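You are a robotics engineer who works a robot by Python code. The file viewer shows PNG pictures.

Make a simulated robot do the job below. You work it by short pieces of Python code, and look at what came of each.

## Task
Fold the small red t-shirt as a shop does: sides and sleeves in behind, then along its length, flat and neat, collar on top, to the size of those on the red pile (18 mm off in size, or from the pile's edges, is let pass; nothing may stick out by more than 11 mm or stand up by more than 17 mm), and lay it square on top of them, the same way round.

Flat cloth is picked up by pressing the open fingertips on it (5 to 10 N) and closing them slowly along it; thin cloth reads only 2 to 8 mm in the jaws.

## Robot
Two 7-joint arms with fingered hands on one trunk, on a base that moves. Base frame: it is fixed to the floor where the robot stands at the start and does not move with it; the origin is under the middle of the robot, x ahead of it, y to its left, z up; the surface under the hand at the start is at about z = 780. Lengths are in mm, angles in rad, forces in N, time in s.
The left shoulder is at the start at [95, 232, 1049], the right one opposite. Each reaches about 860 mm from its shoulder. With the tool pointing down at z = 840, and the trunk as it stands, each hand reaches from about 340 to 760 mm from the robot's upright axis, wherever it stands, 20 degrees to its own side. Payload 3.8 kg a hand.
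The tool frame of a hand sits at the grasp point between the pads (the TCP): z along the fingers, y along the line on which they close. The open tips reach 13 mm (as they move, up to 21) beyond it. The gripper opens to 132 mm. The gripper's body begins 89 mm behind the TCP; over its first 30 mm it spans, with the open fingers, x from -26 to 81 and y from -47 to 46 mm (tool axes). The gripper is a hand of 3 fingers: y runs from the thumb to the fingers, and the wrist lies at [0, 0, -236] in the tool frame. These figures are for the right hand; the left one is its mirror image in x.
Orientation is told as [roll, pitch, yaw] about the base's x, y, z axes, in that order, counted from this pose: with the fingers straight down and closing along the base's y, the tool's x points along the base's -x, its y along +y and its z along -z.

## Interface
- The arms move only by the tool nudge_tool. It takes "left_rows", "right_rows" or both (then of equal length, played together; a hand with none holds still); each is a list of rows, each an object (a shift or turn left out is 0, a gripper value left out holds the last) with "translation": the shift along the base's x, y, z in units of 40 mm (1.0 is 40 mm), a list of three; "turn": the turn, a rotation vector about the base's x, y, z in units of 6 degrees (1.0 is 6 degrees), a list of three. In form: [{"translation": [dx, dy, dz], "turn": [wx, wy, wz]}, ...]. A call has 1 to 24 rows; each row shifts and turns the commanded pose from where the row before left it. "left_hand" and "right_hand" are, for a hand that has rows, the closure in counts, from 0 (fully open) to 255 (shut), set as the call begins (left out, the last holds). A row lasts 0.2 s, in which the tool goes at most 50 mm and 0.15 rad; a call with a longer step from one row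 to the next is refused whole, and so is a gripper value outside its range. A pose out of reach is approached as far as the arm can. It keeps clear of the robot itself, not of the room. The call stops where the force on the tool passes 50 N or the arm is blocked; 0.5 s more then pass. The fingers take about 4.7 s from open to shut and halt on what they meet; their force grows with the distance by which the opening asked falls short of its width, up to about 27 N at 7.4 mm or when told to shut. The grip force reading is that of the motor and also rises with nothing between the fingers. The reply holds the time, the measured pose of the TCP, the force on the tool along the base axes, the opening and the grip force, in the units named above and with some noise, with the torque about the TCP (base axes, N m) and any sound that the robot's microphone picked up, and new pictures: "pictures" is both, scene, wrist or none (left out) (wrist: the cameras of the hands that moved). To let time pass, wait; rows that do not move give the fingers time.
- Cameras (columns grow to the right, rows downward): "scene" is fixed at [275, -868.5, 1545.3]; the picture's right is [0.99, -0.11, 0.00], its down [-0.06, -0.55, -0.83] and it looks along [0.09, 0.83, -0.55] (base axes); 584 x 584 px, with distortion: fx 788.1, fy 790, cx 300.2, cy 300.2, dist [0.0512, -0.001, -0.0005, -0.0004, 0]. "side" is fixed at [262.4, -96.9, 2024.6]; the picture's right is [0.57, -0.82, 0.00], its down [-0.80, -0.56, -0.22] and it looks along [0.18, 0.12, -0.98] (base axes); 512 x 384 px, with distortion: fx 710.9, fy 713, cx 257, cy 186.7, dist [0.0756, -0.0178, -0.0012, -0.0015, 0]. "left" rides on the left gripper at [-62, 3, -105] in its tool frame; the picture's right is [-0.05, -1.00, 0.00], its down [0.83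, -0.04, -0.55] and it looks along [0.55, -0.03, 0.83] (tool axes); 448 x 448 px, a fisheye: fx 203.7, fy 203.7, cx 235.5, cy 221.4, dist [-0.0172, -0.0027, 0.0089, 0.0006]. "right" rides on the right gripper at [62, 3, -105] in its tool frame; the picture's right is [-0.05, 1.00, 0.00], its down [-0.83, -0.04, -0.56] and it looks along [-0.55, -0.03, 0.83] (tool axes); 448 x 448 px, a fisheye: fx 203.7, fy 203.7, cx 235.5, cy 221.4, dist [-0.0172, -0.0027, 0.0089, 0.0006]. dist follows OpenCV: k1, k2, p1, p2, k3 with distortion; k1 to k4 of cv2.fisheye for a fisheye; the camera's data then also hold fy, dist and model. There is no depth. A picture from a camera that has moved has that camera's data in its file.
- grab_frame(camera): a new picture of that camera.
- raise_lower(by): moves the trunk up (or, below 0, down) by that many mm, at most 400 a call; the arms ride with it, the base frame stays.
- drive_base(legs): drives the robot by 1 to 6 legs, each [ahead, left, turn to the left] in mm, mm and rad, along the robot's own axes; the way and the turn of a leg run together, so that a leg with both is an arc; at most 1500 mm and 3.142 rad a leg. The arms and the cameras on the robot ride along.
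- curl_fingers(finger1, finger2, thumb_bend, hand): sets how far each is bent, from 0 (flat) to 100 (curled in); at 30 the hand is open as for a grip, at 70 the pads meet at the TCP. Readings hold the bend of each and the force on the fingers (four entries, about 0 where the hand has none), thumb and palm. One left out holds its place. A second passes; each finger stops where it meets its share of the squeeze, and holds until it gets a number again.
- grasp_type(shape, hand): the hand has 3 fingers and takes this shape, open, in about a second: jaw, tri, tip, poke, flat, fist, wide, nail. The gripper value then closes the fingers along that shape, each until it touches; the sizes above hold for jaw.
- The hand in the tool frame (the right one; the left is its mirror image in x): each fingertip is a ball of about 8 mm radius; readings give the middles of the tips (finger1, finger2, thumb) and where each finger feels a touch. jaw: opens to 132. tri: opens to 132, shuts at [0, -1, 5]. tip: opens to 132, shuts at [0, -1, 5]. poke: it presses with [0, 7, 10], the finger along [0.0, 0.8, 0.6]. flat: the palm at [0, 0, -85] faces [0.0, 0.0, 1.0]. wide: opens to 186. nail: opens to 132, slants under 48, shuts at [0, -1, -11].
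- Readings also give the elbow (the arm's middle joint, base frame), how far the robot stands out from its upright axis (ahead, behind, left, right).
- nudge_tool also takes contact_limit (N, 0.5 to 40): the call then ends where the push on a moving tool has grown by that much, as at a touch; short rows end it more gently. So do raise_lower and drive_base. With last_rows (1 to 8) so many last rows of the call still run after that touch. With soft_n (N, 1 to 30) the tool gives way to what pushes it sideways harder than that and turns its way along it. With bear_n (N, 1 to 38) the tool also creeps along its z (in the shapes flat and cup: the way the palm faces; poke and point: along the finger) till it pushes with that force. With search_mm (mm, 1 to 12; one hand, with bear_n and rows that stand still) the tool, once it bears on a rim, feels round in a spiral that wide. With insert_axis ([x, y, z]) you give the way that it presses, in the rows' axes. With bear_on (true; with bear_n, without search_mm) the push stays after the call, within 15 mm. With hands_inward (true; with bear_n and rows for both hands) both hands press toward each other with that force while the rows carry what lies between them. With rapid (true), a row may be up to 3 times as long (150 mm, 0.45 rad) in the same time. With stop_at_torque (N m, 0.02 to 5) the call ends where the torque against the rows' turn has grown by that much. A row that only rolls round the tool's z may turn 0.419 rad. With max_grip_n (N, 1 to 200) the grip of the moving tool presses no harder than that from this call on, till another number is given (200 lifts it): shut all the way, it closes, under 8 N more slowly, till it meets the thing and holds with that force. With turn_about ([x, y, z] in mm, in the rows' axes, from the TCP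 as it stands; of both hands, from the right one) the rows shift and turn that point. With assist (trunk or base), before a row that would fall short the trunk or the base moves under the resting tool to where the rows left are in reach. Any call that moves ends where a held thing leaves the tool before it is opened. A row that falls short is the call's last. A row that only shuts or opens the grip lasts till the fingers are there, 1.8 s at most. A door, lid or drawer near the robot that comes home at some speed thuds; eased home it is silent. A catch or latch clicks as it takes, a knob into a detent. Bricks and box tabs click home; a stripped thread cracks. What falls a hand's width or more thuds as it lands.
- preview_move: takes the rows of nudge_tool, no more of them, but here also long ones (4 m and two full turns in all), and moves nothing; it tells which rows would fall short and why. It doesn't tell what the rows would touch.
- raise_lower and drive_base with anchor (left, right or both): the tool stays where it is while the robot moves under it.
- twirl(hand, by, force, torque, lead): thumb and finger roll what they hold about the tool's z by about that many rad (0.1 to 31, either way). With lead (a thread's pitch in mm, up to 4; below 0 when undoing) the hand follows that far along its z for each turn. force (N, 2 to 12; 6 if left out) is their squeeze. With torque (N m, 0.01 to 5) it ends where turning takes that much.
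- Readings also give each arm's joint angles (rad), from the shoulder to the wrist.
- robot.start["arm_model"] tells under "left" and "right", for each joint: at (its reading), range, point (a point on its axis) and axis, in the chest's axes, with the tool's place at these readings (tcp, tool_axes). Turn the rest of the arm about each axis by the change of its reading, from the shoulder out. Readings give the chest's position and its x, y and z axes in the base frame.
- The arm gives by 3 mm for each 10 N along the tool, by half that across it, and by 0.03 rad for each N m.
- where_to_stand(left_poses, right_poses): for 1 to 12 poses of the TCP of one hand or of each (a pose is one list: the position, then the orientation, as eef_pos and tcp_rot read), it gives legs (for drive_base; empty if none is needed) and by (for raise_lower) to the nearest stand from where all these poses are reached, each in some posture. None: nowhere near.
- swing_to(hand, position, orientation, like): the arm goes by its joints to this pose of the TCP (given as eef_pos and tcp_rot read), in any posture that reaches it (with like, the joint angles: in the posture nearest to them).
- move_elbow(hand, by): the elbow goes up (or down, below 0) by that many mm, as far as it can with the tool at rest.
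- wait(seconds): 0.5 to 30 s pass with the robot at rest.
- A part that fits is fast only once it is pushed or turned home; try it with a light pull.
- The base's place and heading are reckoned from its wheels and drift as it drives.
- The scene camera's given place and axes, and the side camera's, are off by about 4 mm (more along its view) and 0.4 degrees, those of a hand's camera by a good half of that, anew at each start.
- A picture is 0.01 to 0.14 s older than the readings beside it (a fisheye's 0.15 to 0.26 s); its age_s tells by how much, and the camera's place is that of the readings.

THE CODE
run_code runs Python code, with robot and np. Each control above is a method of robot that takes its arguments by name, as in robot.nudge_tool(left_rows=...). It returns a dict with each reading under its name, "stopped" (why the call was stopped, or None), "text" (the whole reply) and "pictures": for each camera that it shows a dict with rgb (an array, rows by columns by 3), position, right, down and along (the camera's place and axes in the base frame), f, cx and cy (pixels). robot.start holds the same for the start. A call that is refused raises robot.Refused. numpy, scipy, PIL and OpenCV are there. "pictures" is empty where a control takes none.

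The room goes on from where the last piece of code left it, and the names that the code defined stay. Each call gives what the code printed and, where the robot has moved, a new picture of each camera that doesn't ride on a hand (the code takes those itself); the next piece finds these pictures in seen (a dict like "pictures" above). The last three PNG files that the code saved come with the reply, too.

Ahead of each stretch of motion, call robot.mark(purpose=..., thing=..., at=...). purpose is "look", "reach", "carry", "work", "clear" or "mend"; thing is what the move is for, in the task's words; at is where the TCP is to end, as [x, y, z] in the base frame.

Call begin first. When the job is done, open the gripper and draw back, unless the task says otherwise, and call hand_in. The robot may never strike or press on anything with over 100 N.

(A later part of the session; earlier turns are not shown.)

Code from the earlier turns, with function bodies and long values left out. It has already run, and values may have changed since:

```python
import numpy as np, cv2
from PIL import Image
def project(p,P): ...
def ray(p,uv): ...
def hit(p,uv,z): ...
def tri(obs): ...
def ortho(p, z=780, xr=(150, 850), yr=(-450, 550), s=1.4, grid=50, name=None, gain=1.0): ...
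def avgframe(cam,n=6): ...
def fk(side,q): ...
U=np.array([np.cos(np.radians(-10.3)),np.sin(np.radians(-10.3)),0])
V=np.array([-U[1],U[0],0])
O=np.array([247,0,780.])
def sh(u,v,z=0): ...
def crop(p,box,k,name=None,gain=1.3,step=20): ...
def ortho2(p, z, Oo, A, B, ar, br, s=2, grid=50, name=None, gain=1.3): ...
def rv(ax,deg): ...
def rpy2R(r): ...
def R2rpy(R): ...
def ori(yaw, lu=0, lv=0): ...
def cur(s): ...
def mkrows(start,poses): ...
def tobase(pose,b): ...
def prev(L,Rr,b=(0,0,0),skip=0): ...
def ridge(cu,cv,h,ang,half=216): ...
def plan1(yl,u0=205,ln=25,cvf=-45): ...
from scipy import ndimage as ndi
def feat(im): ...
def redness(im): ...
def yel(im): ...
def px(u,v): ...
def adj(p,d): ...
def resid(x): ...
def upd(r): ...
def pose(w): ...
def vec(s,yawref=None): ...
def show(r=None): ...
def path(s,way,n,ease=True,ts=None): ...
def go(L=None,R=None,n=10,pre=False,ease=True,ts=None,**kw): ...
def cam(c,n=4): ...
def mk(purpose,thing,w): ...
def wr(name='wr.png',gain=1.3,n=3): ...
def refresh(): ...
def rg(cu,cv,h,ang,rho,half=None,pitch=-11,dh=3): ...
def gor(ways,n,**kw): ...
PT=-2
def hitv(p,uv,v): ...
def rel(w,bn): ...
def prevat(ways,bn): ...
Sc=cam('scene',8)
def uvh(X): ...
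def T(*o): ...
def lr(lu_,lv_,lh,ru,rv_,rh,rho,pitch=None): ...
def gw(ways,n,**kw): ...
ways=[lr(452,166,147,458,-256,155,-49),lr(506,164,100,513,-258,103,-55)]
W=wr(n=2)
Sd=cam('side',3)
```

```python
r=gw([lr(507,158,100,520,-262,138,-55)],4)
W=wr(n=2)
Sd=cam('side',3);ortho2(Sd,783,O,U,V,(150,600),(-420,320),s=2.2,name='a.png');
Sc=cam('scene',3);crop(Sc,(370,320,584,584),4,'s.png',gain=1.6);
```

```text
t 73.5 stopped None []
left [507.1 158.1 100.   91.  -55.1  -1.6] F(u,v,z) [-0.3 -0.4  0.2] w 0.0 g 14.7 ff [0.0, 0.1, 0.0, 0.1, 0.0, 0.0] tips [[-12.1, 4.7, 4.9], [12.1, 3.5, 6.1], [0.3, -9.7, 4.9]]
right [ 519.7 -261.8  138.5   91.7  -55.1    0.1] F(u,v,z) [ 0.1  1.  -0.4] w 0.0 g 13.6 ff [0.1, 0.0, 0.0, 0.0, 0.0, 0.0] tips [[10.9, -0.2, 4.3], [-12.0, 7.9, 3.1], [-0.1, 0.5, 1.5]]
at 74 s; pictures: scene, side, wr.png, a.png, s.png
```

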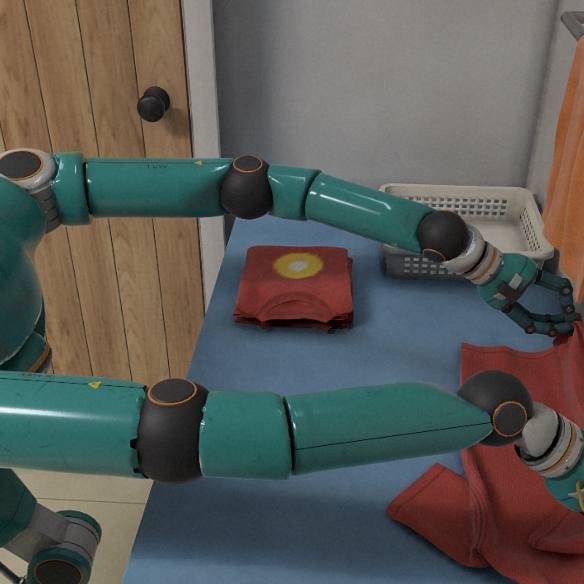

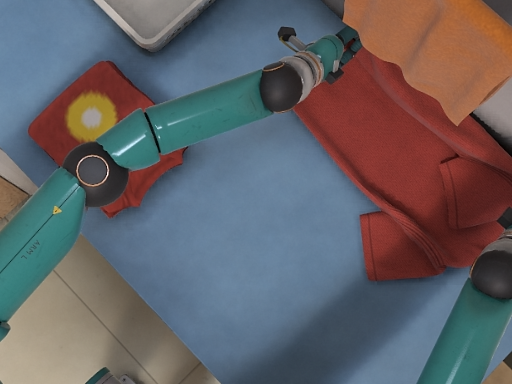

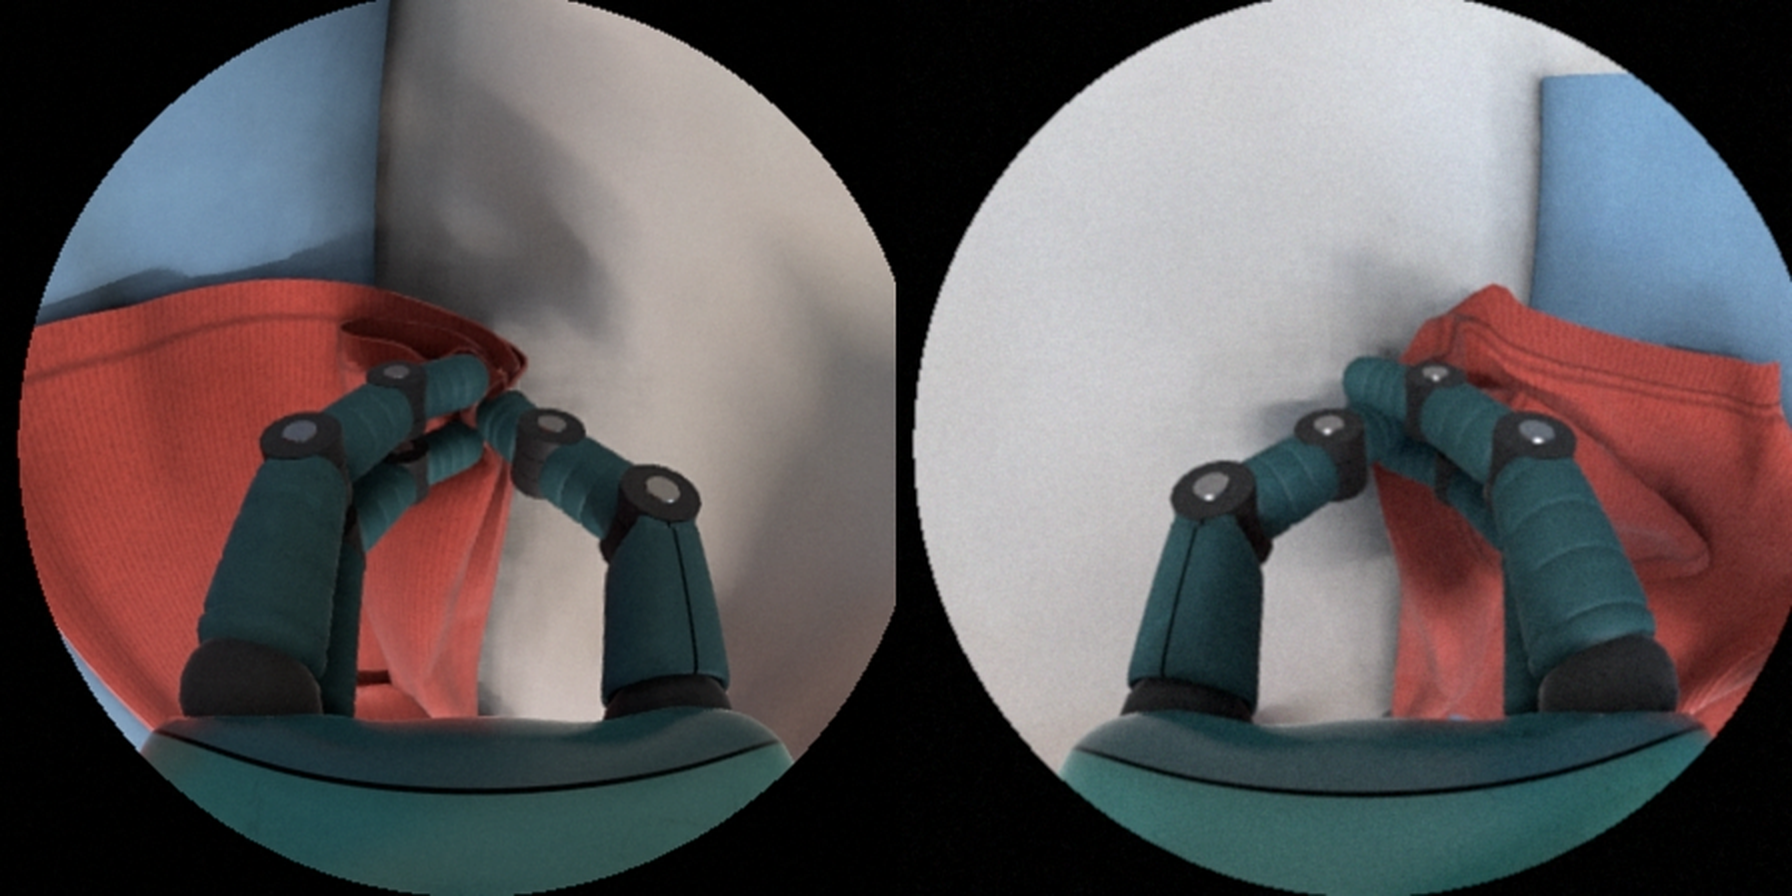

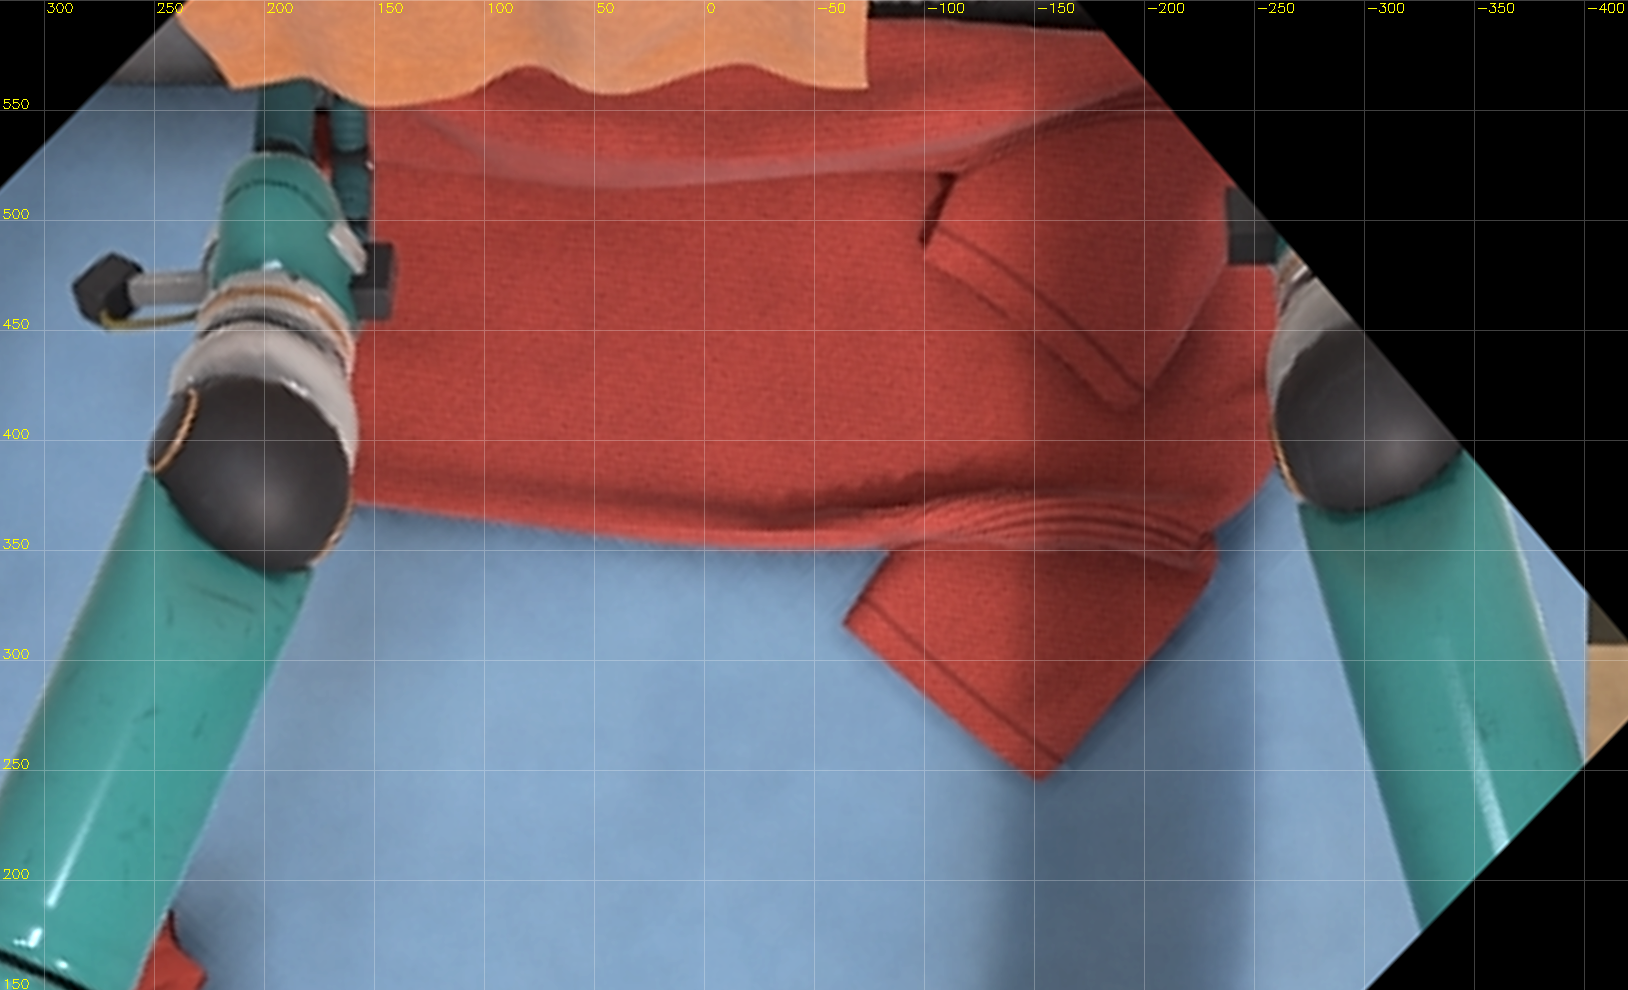

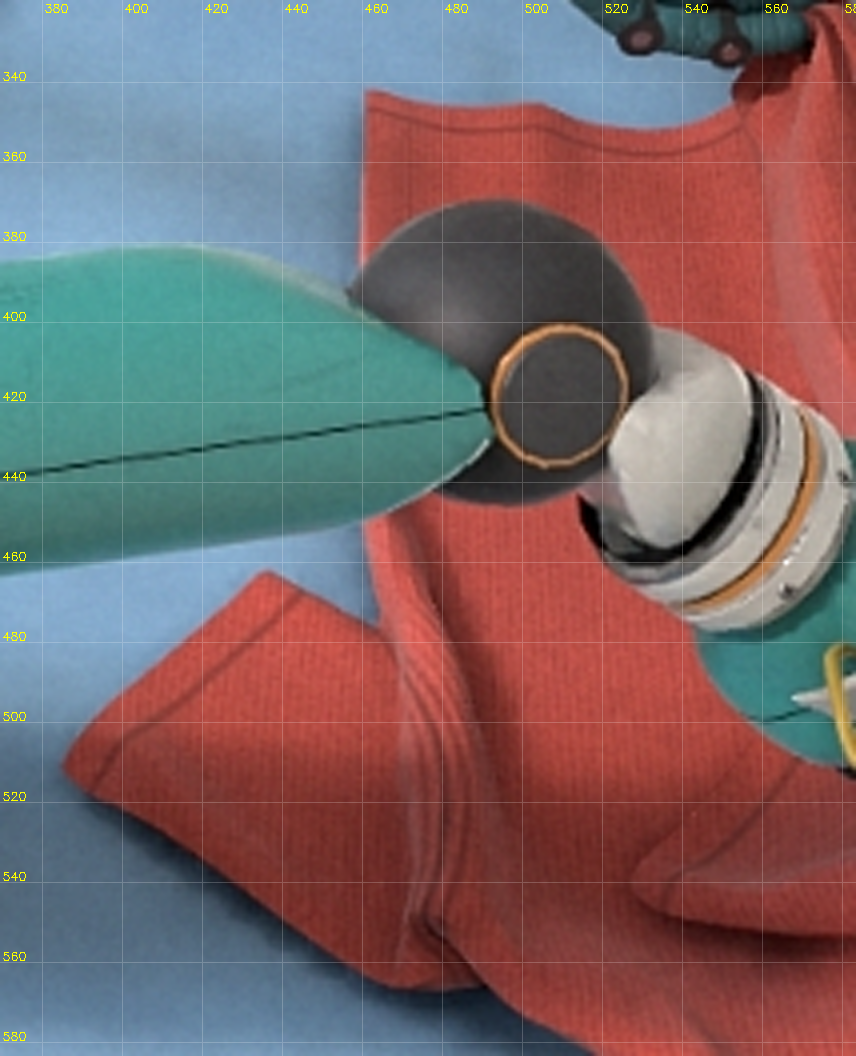

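```python
ways=[lr(468,166,142,468,-254,165,-52),lr(436,175,180,420,-246,200,-46),lr(420,179,150,392,-242,160,-45),lr(372,183,92,339,-238,94,-44)]
gw(ways,12,pre=True,ts=[0.25,0.52,0.7,1])
mk('work','fold the t-shirt body back over its far side',ways[-1][1])
r=gw(ways,12,ts=[0.25,0.52,0.7,1])
W=wr(n=2)
Sd=cam('side',3);ortho2(Sd,783,O,U,V,(150,600),(-420,320),s=2.2,name='a.png');
Sc=cam('scene',3);crop(Sc,(370,280,584,584),4,'s.png',gain=1.6);
```

```text
left_rows max step 23.83987908174912 2.6698383008425046
right_rows max step 30.79367354419452 2.679836385691044
every row is in reach
left fingertips at the last pose, as now bent (base frame): [[649.0, 126.0, 866.0], [643.0, 102.0, 865.0], [654.0, 112.0, 875.0]]
right fingertips at the last pose, as now bent (base frame): [[538.0, -308.0, 872.0], [539.0, -284.0, 866.0], [539.0, -296.0, 872.0]]
t 77.0 stopped None []
left [371.4 183.   92.3  84.5 -43.7   3.2] F(u,v,z) [-0.2 -0.1  0.3] w 0.0 g 14.2 ff [0.0, 0.0, 0.0, 0.0, 0.0, 0.0] tips [[-12.1, 4.7, 4.9], [12.1, 3.5, 6.1], [0.3, -9.7, 4.9]]
right [ 338.8 -239.3   94.    85.7  -43.7    5.5] F(u,v,z) [0.5 0.6 0.2] w 0.0 g 14.2 ff [0.1, 0.0, 0.0, 0.0, 0.1, 0.1] tips [[10.9, -0.2, 4.3], [-12.0, 7.9, 3.1], [-0.1, 0.5, 1.5]]
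at 77 s; pictures: scene, side, wr.png, a.png, s.png
```

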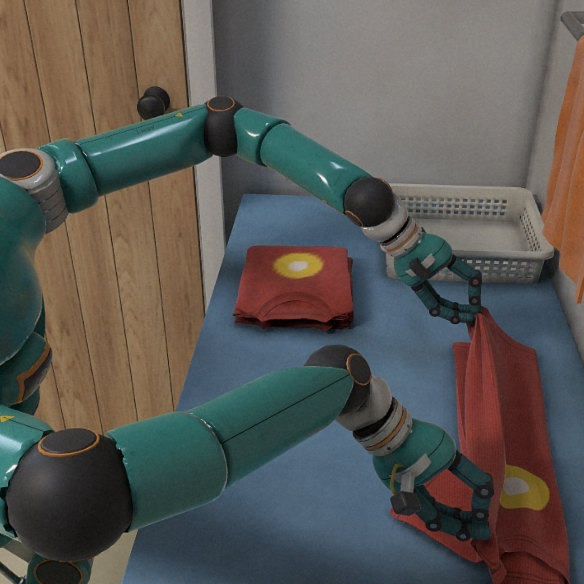

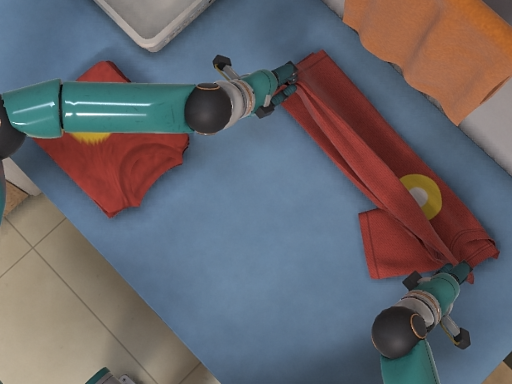

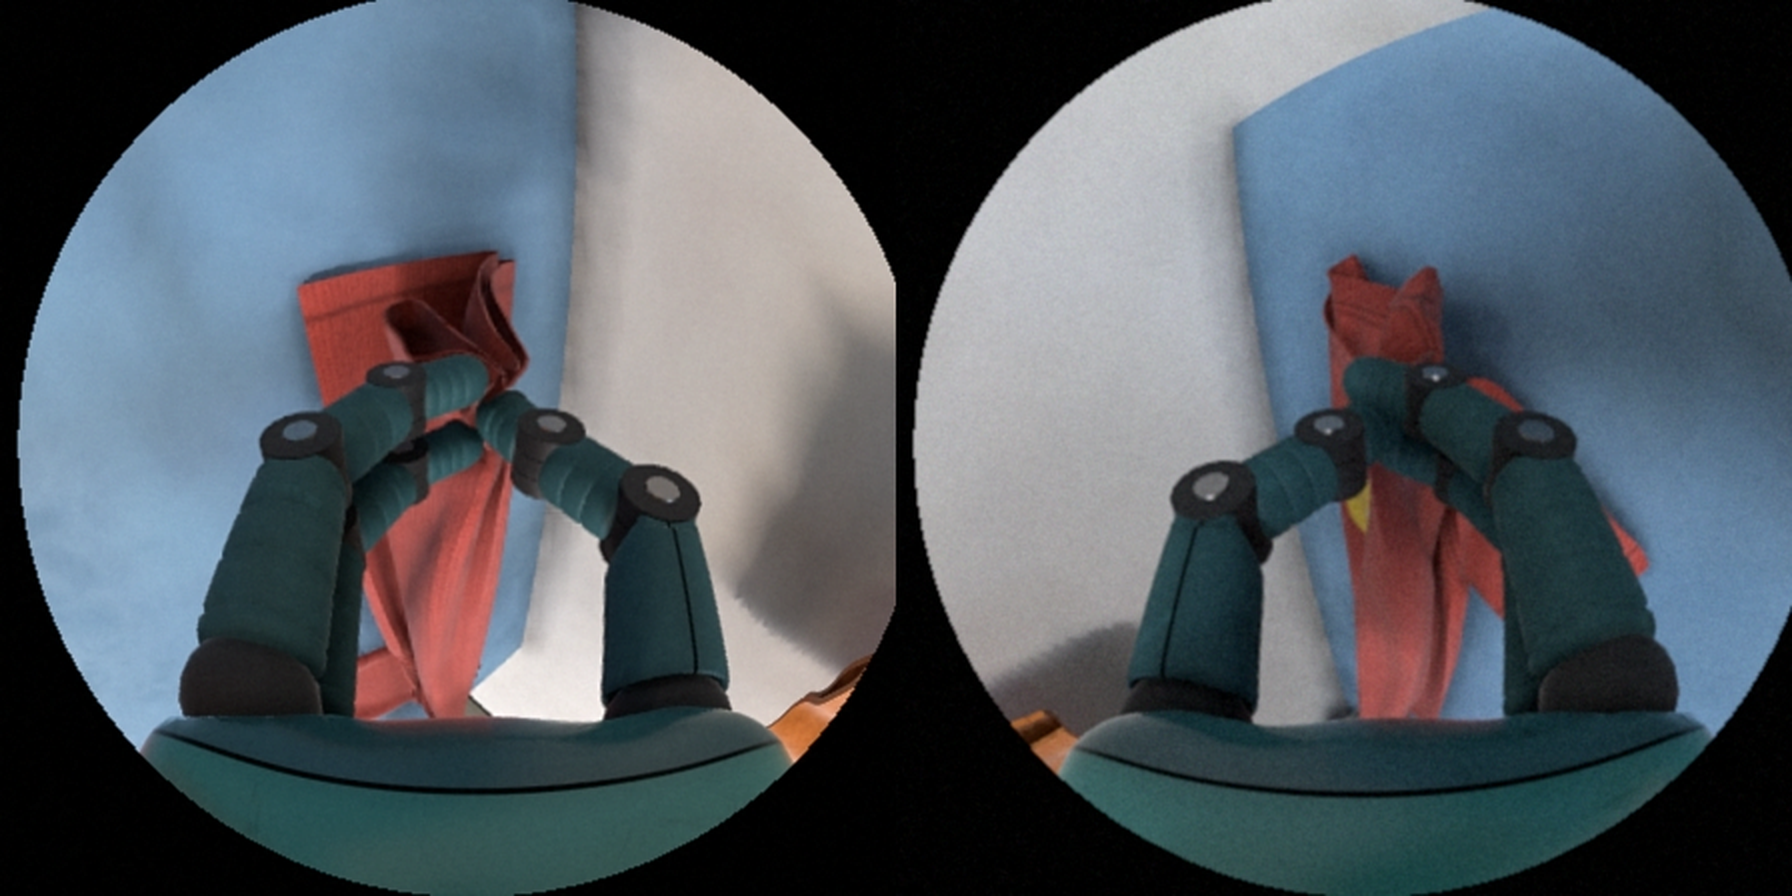

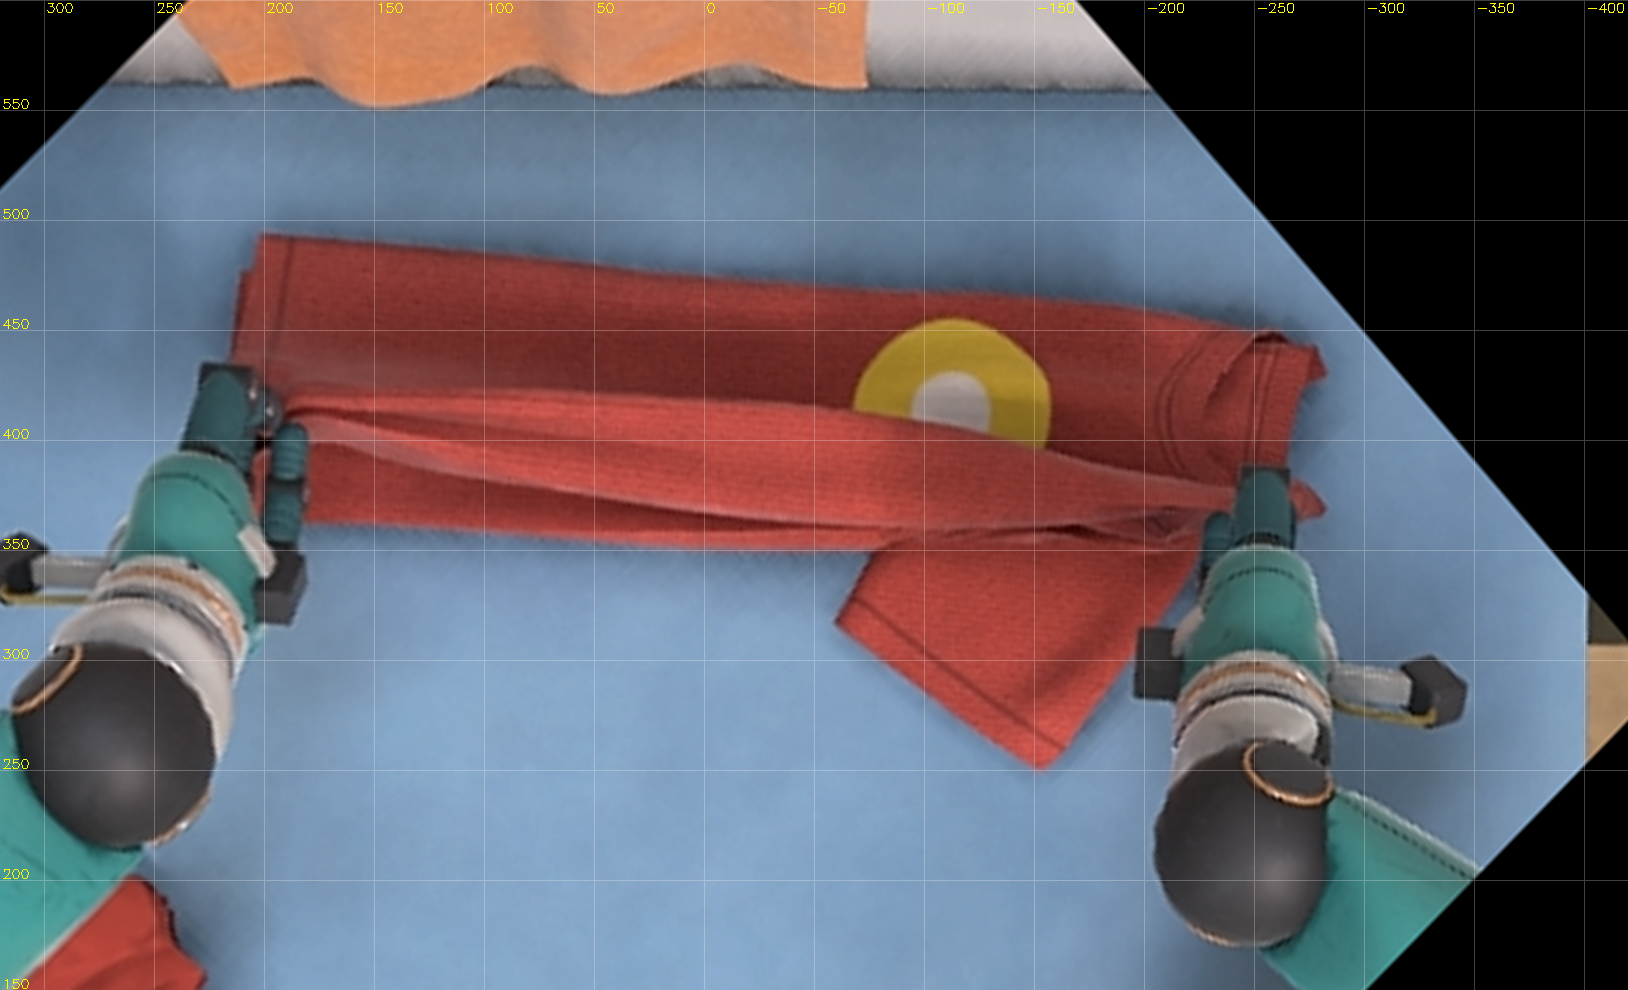

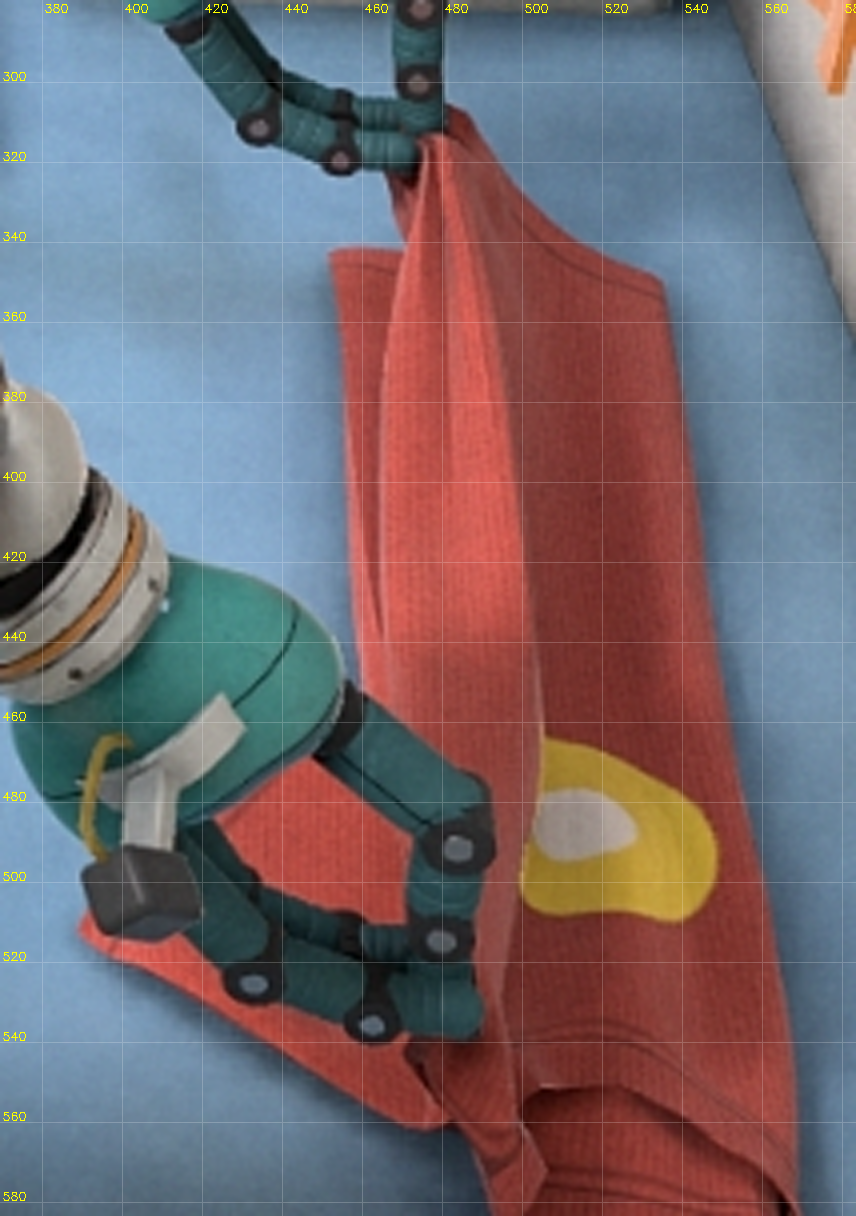

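```python
ways=[lr(325,187,66,293,-234,68,-42),lr(283,191,42,250,-230,44,-38)]
mk('work','lay the t-shirt down with both sides under it',ways[-1][1])
r=gw(ways,8)
W=wr(n=2)
Sd=cam('side',3);ortho2(Sd,787,O,U,V,(150,600),(-420,320),s=2.2,name='a.png');
Sc=cam('scene',3);crop(Sc,(340,300,584,584),4,'s.png',gain=1.6);
```

```text
t 79.4 stopped None []
left [282.9 192.   41.7  84.9 -38.1   3. ] F(u,v,z) [-0.1 -0.   0.2] w 0.0 g 13.9 ff [0.0, 0.1, 0.1, 0.1, 0.0, 0.1] tips [[-12.1, 4.7, 4.9], [12.1, 3.5, 6.1], [0.3, -9.7, 4.9]]
right [ 250.2 -228.7   43.4   85.5  -37.7    5. ] F(u,v,z) [0.6 0.7 0.1] w 0.0 g 14.1 ff [0.0, 0.0, 0.0, 0.1, 0.0, 0.0] tips [[10.9, -0.2, 4.3], [-12.0, 7.9, 3.1], [-0.1, 0.5, 1.5]]
at 86 s; pictures: scene, side, wr.png, a.png, s.png
```

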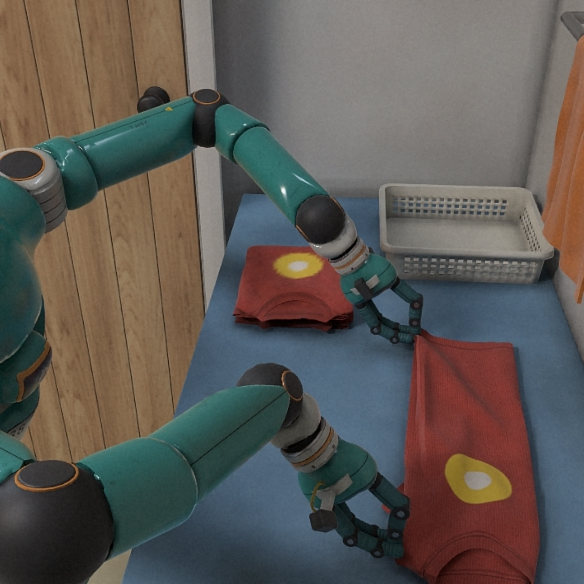

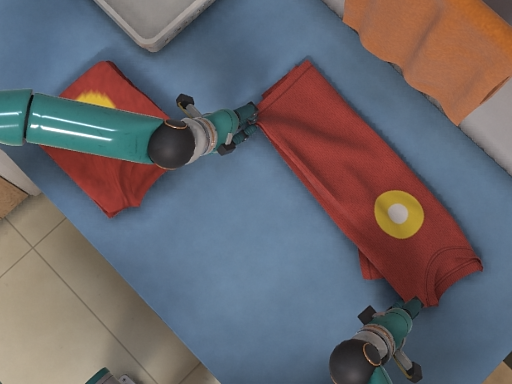

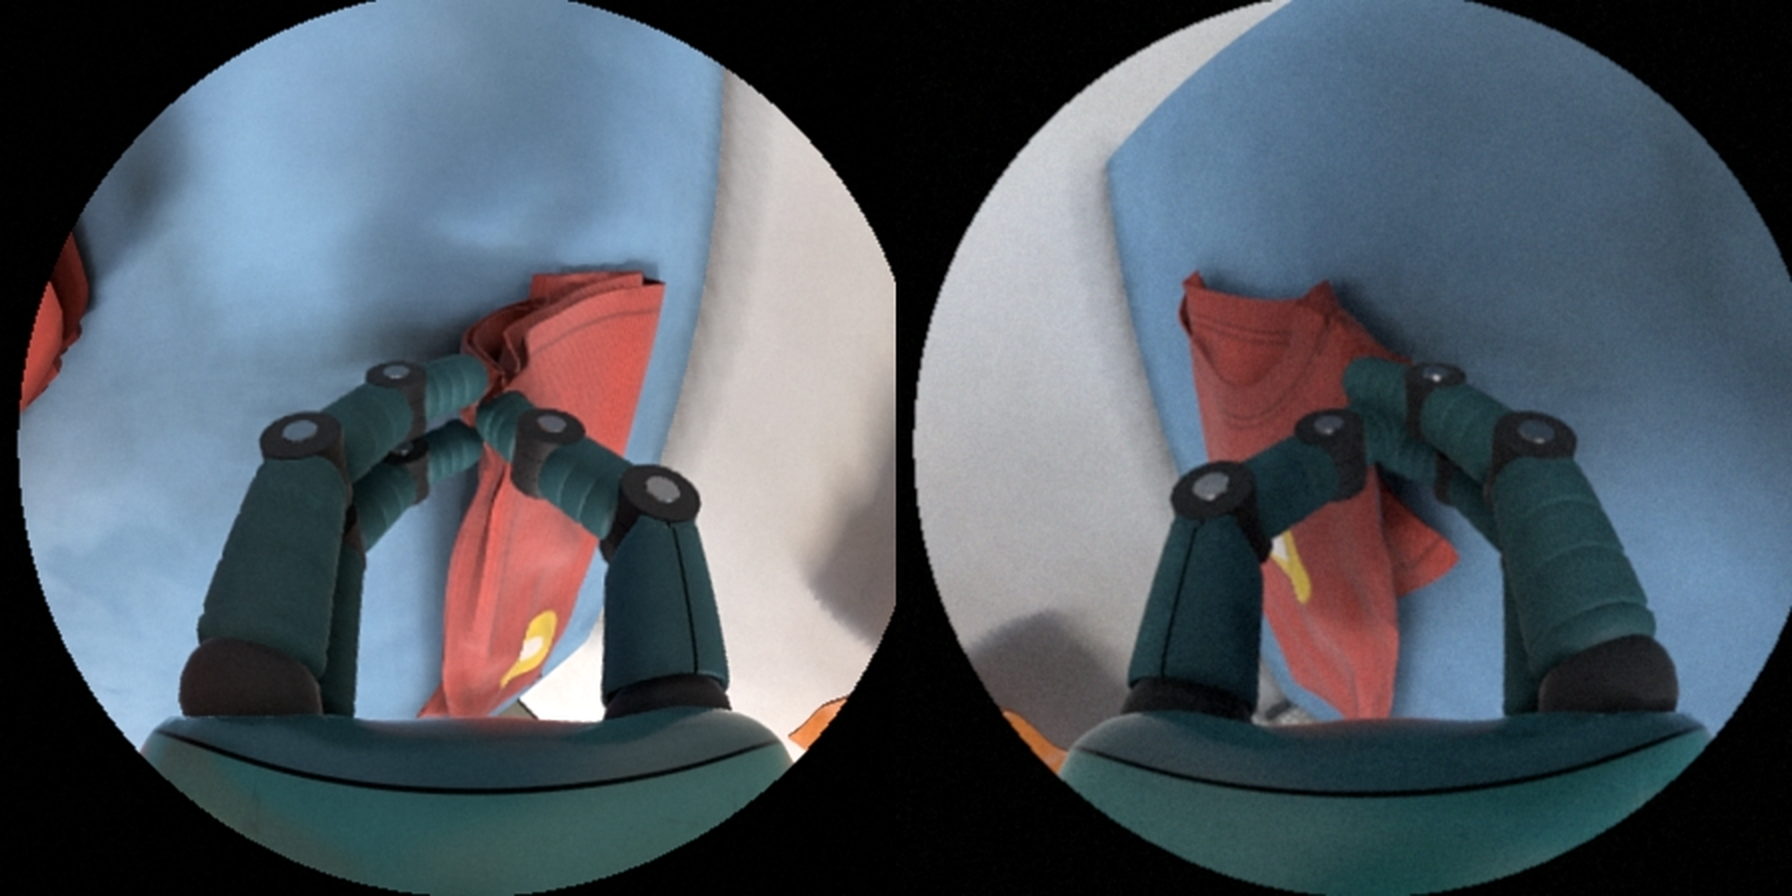

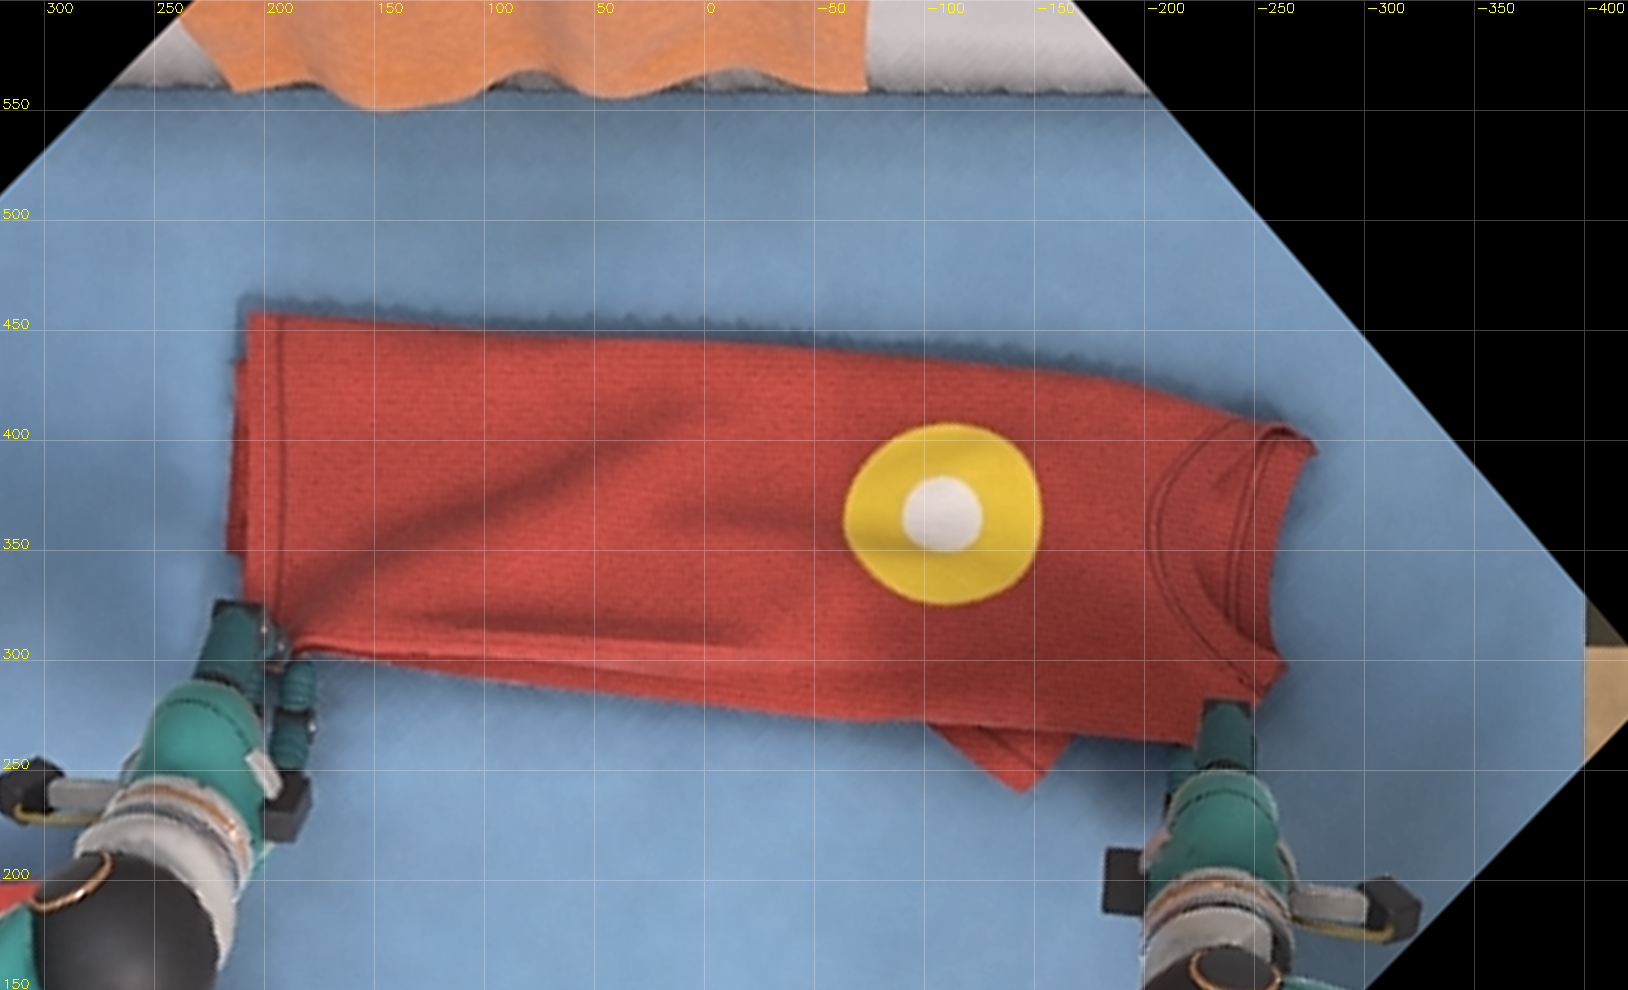

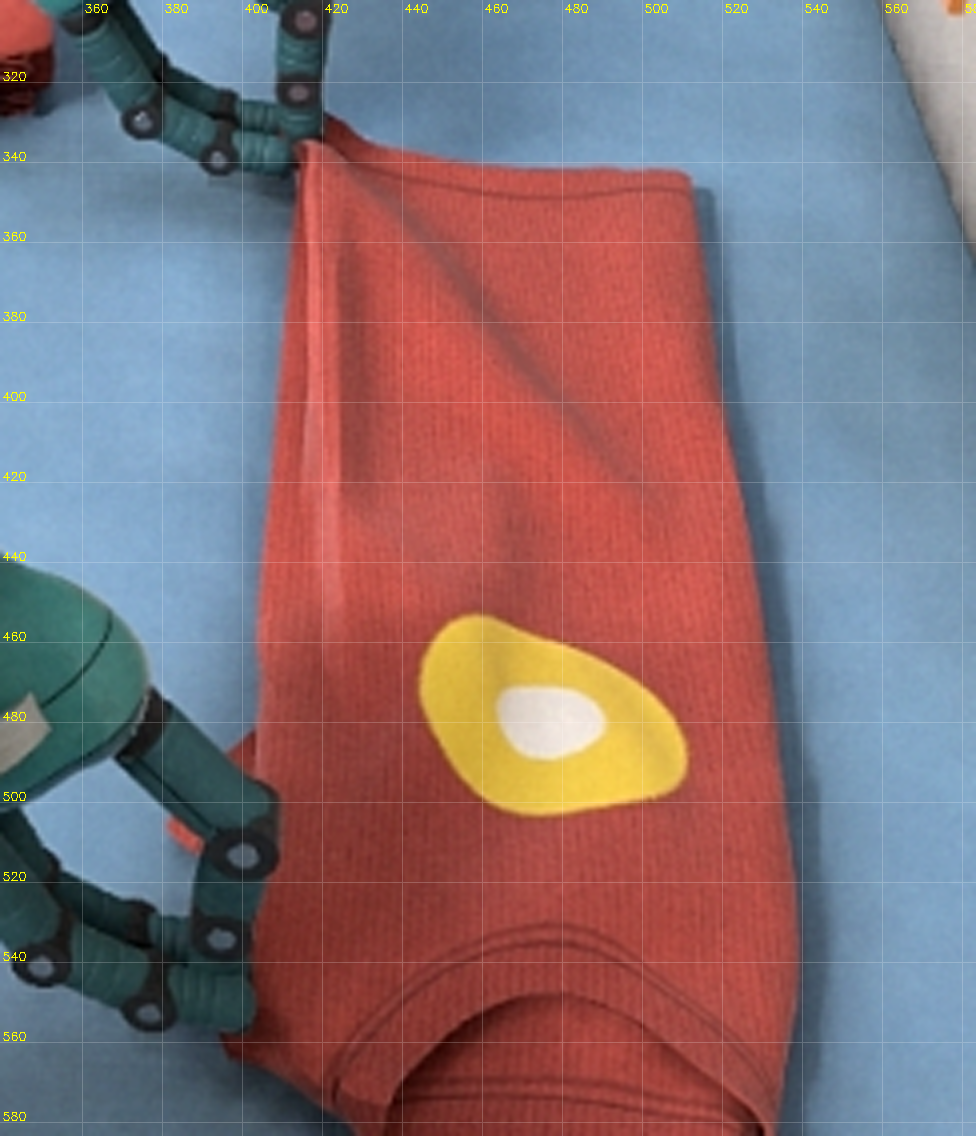

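```python
Sd=cam('side',8);Sc=cam('scene',8)
def contour(p,which='yellow',box=None):
    im=cv2.resize(p['rgb'],None,fx=4,fy=4,interpolation=cv2.INTER_CUBIC).astype(float)+1
    m=(im[...,1]/im[...,0]>0.58)&(im[...,0]>im[...,2]*0.98)&(im[...,0]>90) if which=='yellow' else (im[...,2]/im[...,0]>0.6)&(im[...,0]>im[...,2]*0.98)&(im[...,0]>100)
    M=np.zeros_like(m);x0,y0,x1,y1=[4*b for b in box];M[y0:y1,x0:x1]=m[y0:y1,x0:x1]
    M=ndi.binary_fill_holes(ndi.binary_opening(M,iterations=3))
    c=max(cv2.findContours(M.astype(np.uint8),cv2.RETR_EXTERNAL,cv2.CHAIN_APPROX_NONE)[0],key=len)[:,0]
    return (c+.5)/4-.5
def heights(ca,cb,pa,pb,n=16,hs=np.arange(-5,75,.5)):
    from scipy.spatial import cKDTree
    t=cKDTree(cb);out=[];cen=ca.mean(0);cenb=cb.mean(0)
    for uv in ca[np.linspace(0,len(ca),n,endpoint=False).astype(int)]:
        P=np.array([hit(pa,uv,780+h) for h in hs]);d=t.query(project(pb,P))[0]
        loc=[i for i in range(1,len(d)-1) if d[i]<=d[i-1] and d[i]<d[i+1] and d[i]<0.6]
        out.append((uvh(P[len(P)//3])[:2],[hs[i] for i in loc]))
    return out
ca=contour(Sd,box=(365,180,435,245));cb=contour(Sc,box=(435,445,520,512))
for o in heights(ca,cb,Sd,Sc): print(o)
print('centre',T((Sd,contour(Sd,'w',(384,200,412,228)).mean(0)),(Sc,contour(Sc,'w',(458,466,496,494)).mean(0))))
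W=wr(n=6)
a=crop(W['left'],(200,120,345,365),4.3,gain=1.5,step=1000);b=crop(W['right'],(130,120,300,365),4.3,gain=1.5,step=1000)
Image.fromarray(np.hstack([a,b])).save('z.png')
```

```text
(array([387. , -74.2]), [np.float64(12.5)])
(array([373.8, -66.2]), [np.float64(13.0)])
(array([354.8, -63.7]), [np.float64(20.0)])
(array([340.6, -71.6]), [np.float64(31.0)])
(array([330.3, -82.5]), [np.float64(32.5)])
(array([323.4, -97.4]), [np.float64(0.5), np.float64(1.5), np.float64(32.0)])
(array([ 322.1, -116.4]), [np.float64(28.0), np.float64(30.5), np.float64(32.0), np.float64(38.5), np.float64(39.5)])
(array([ 326.8, -132. ]), [np.float64(29.5), np.float64(30.5), np.float64(31.5), np.float64(32.5), np.float64(33.5), np.float64(69.5)])
(array([ 335.6, -144.4]), [np.float64(25.0)])
(array([ 349.9, -151.7]), [np.float64(24.5)])
(array([ 369.1, -152.3]), [np.float64(29.0)])
(array([ 385.6, -147. ]), [np.float64(28.5)])
(array([ 396.7, -136.3]), [np.float64(22.5), np.float64(63.5)])
(array([ 402.6, -120.9]), [np.float64(16.5), np.float64(36.5), np.float64(38.0)])
(array([ 402.6, -101.5]), [np.float64(-3.5), np.float64(14.0), np.float64(17.5)])
(array([396.9, -85.9]), [np.float64(14.0)])
centre (array([ 361.9, -108.1,   21.9]), array([0.3, 0.3]))
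at 90 s; pictures: wr.png, z.png
```

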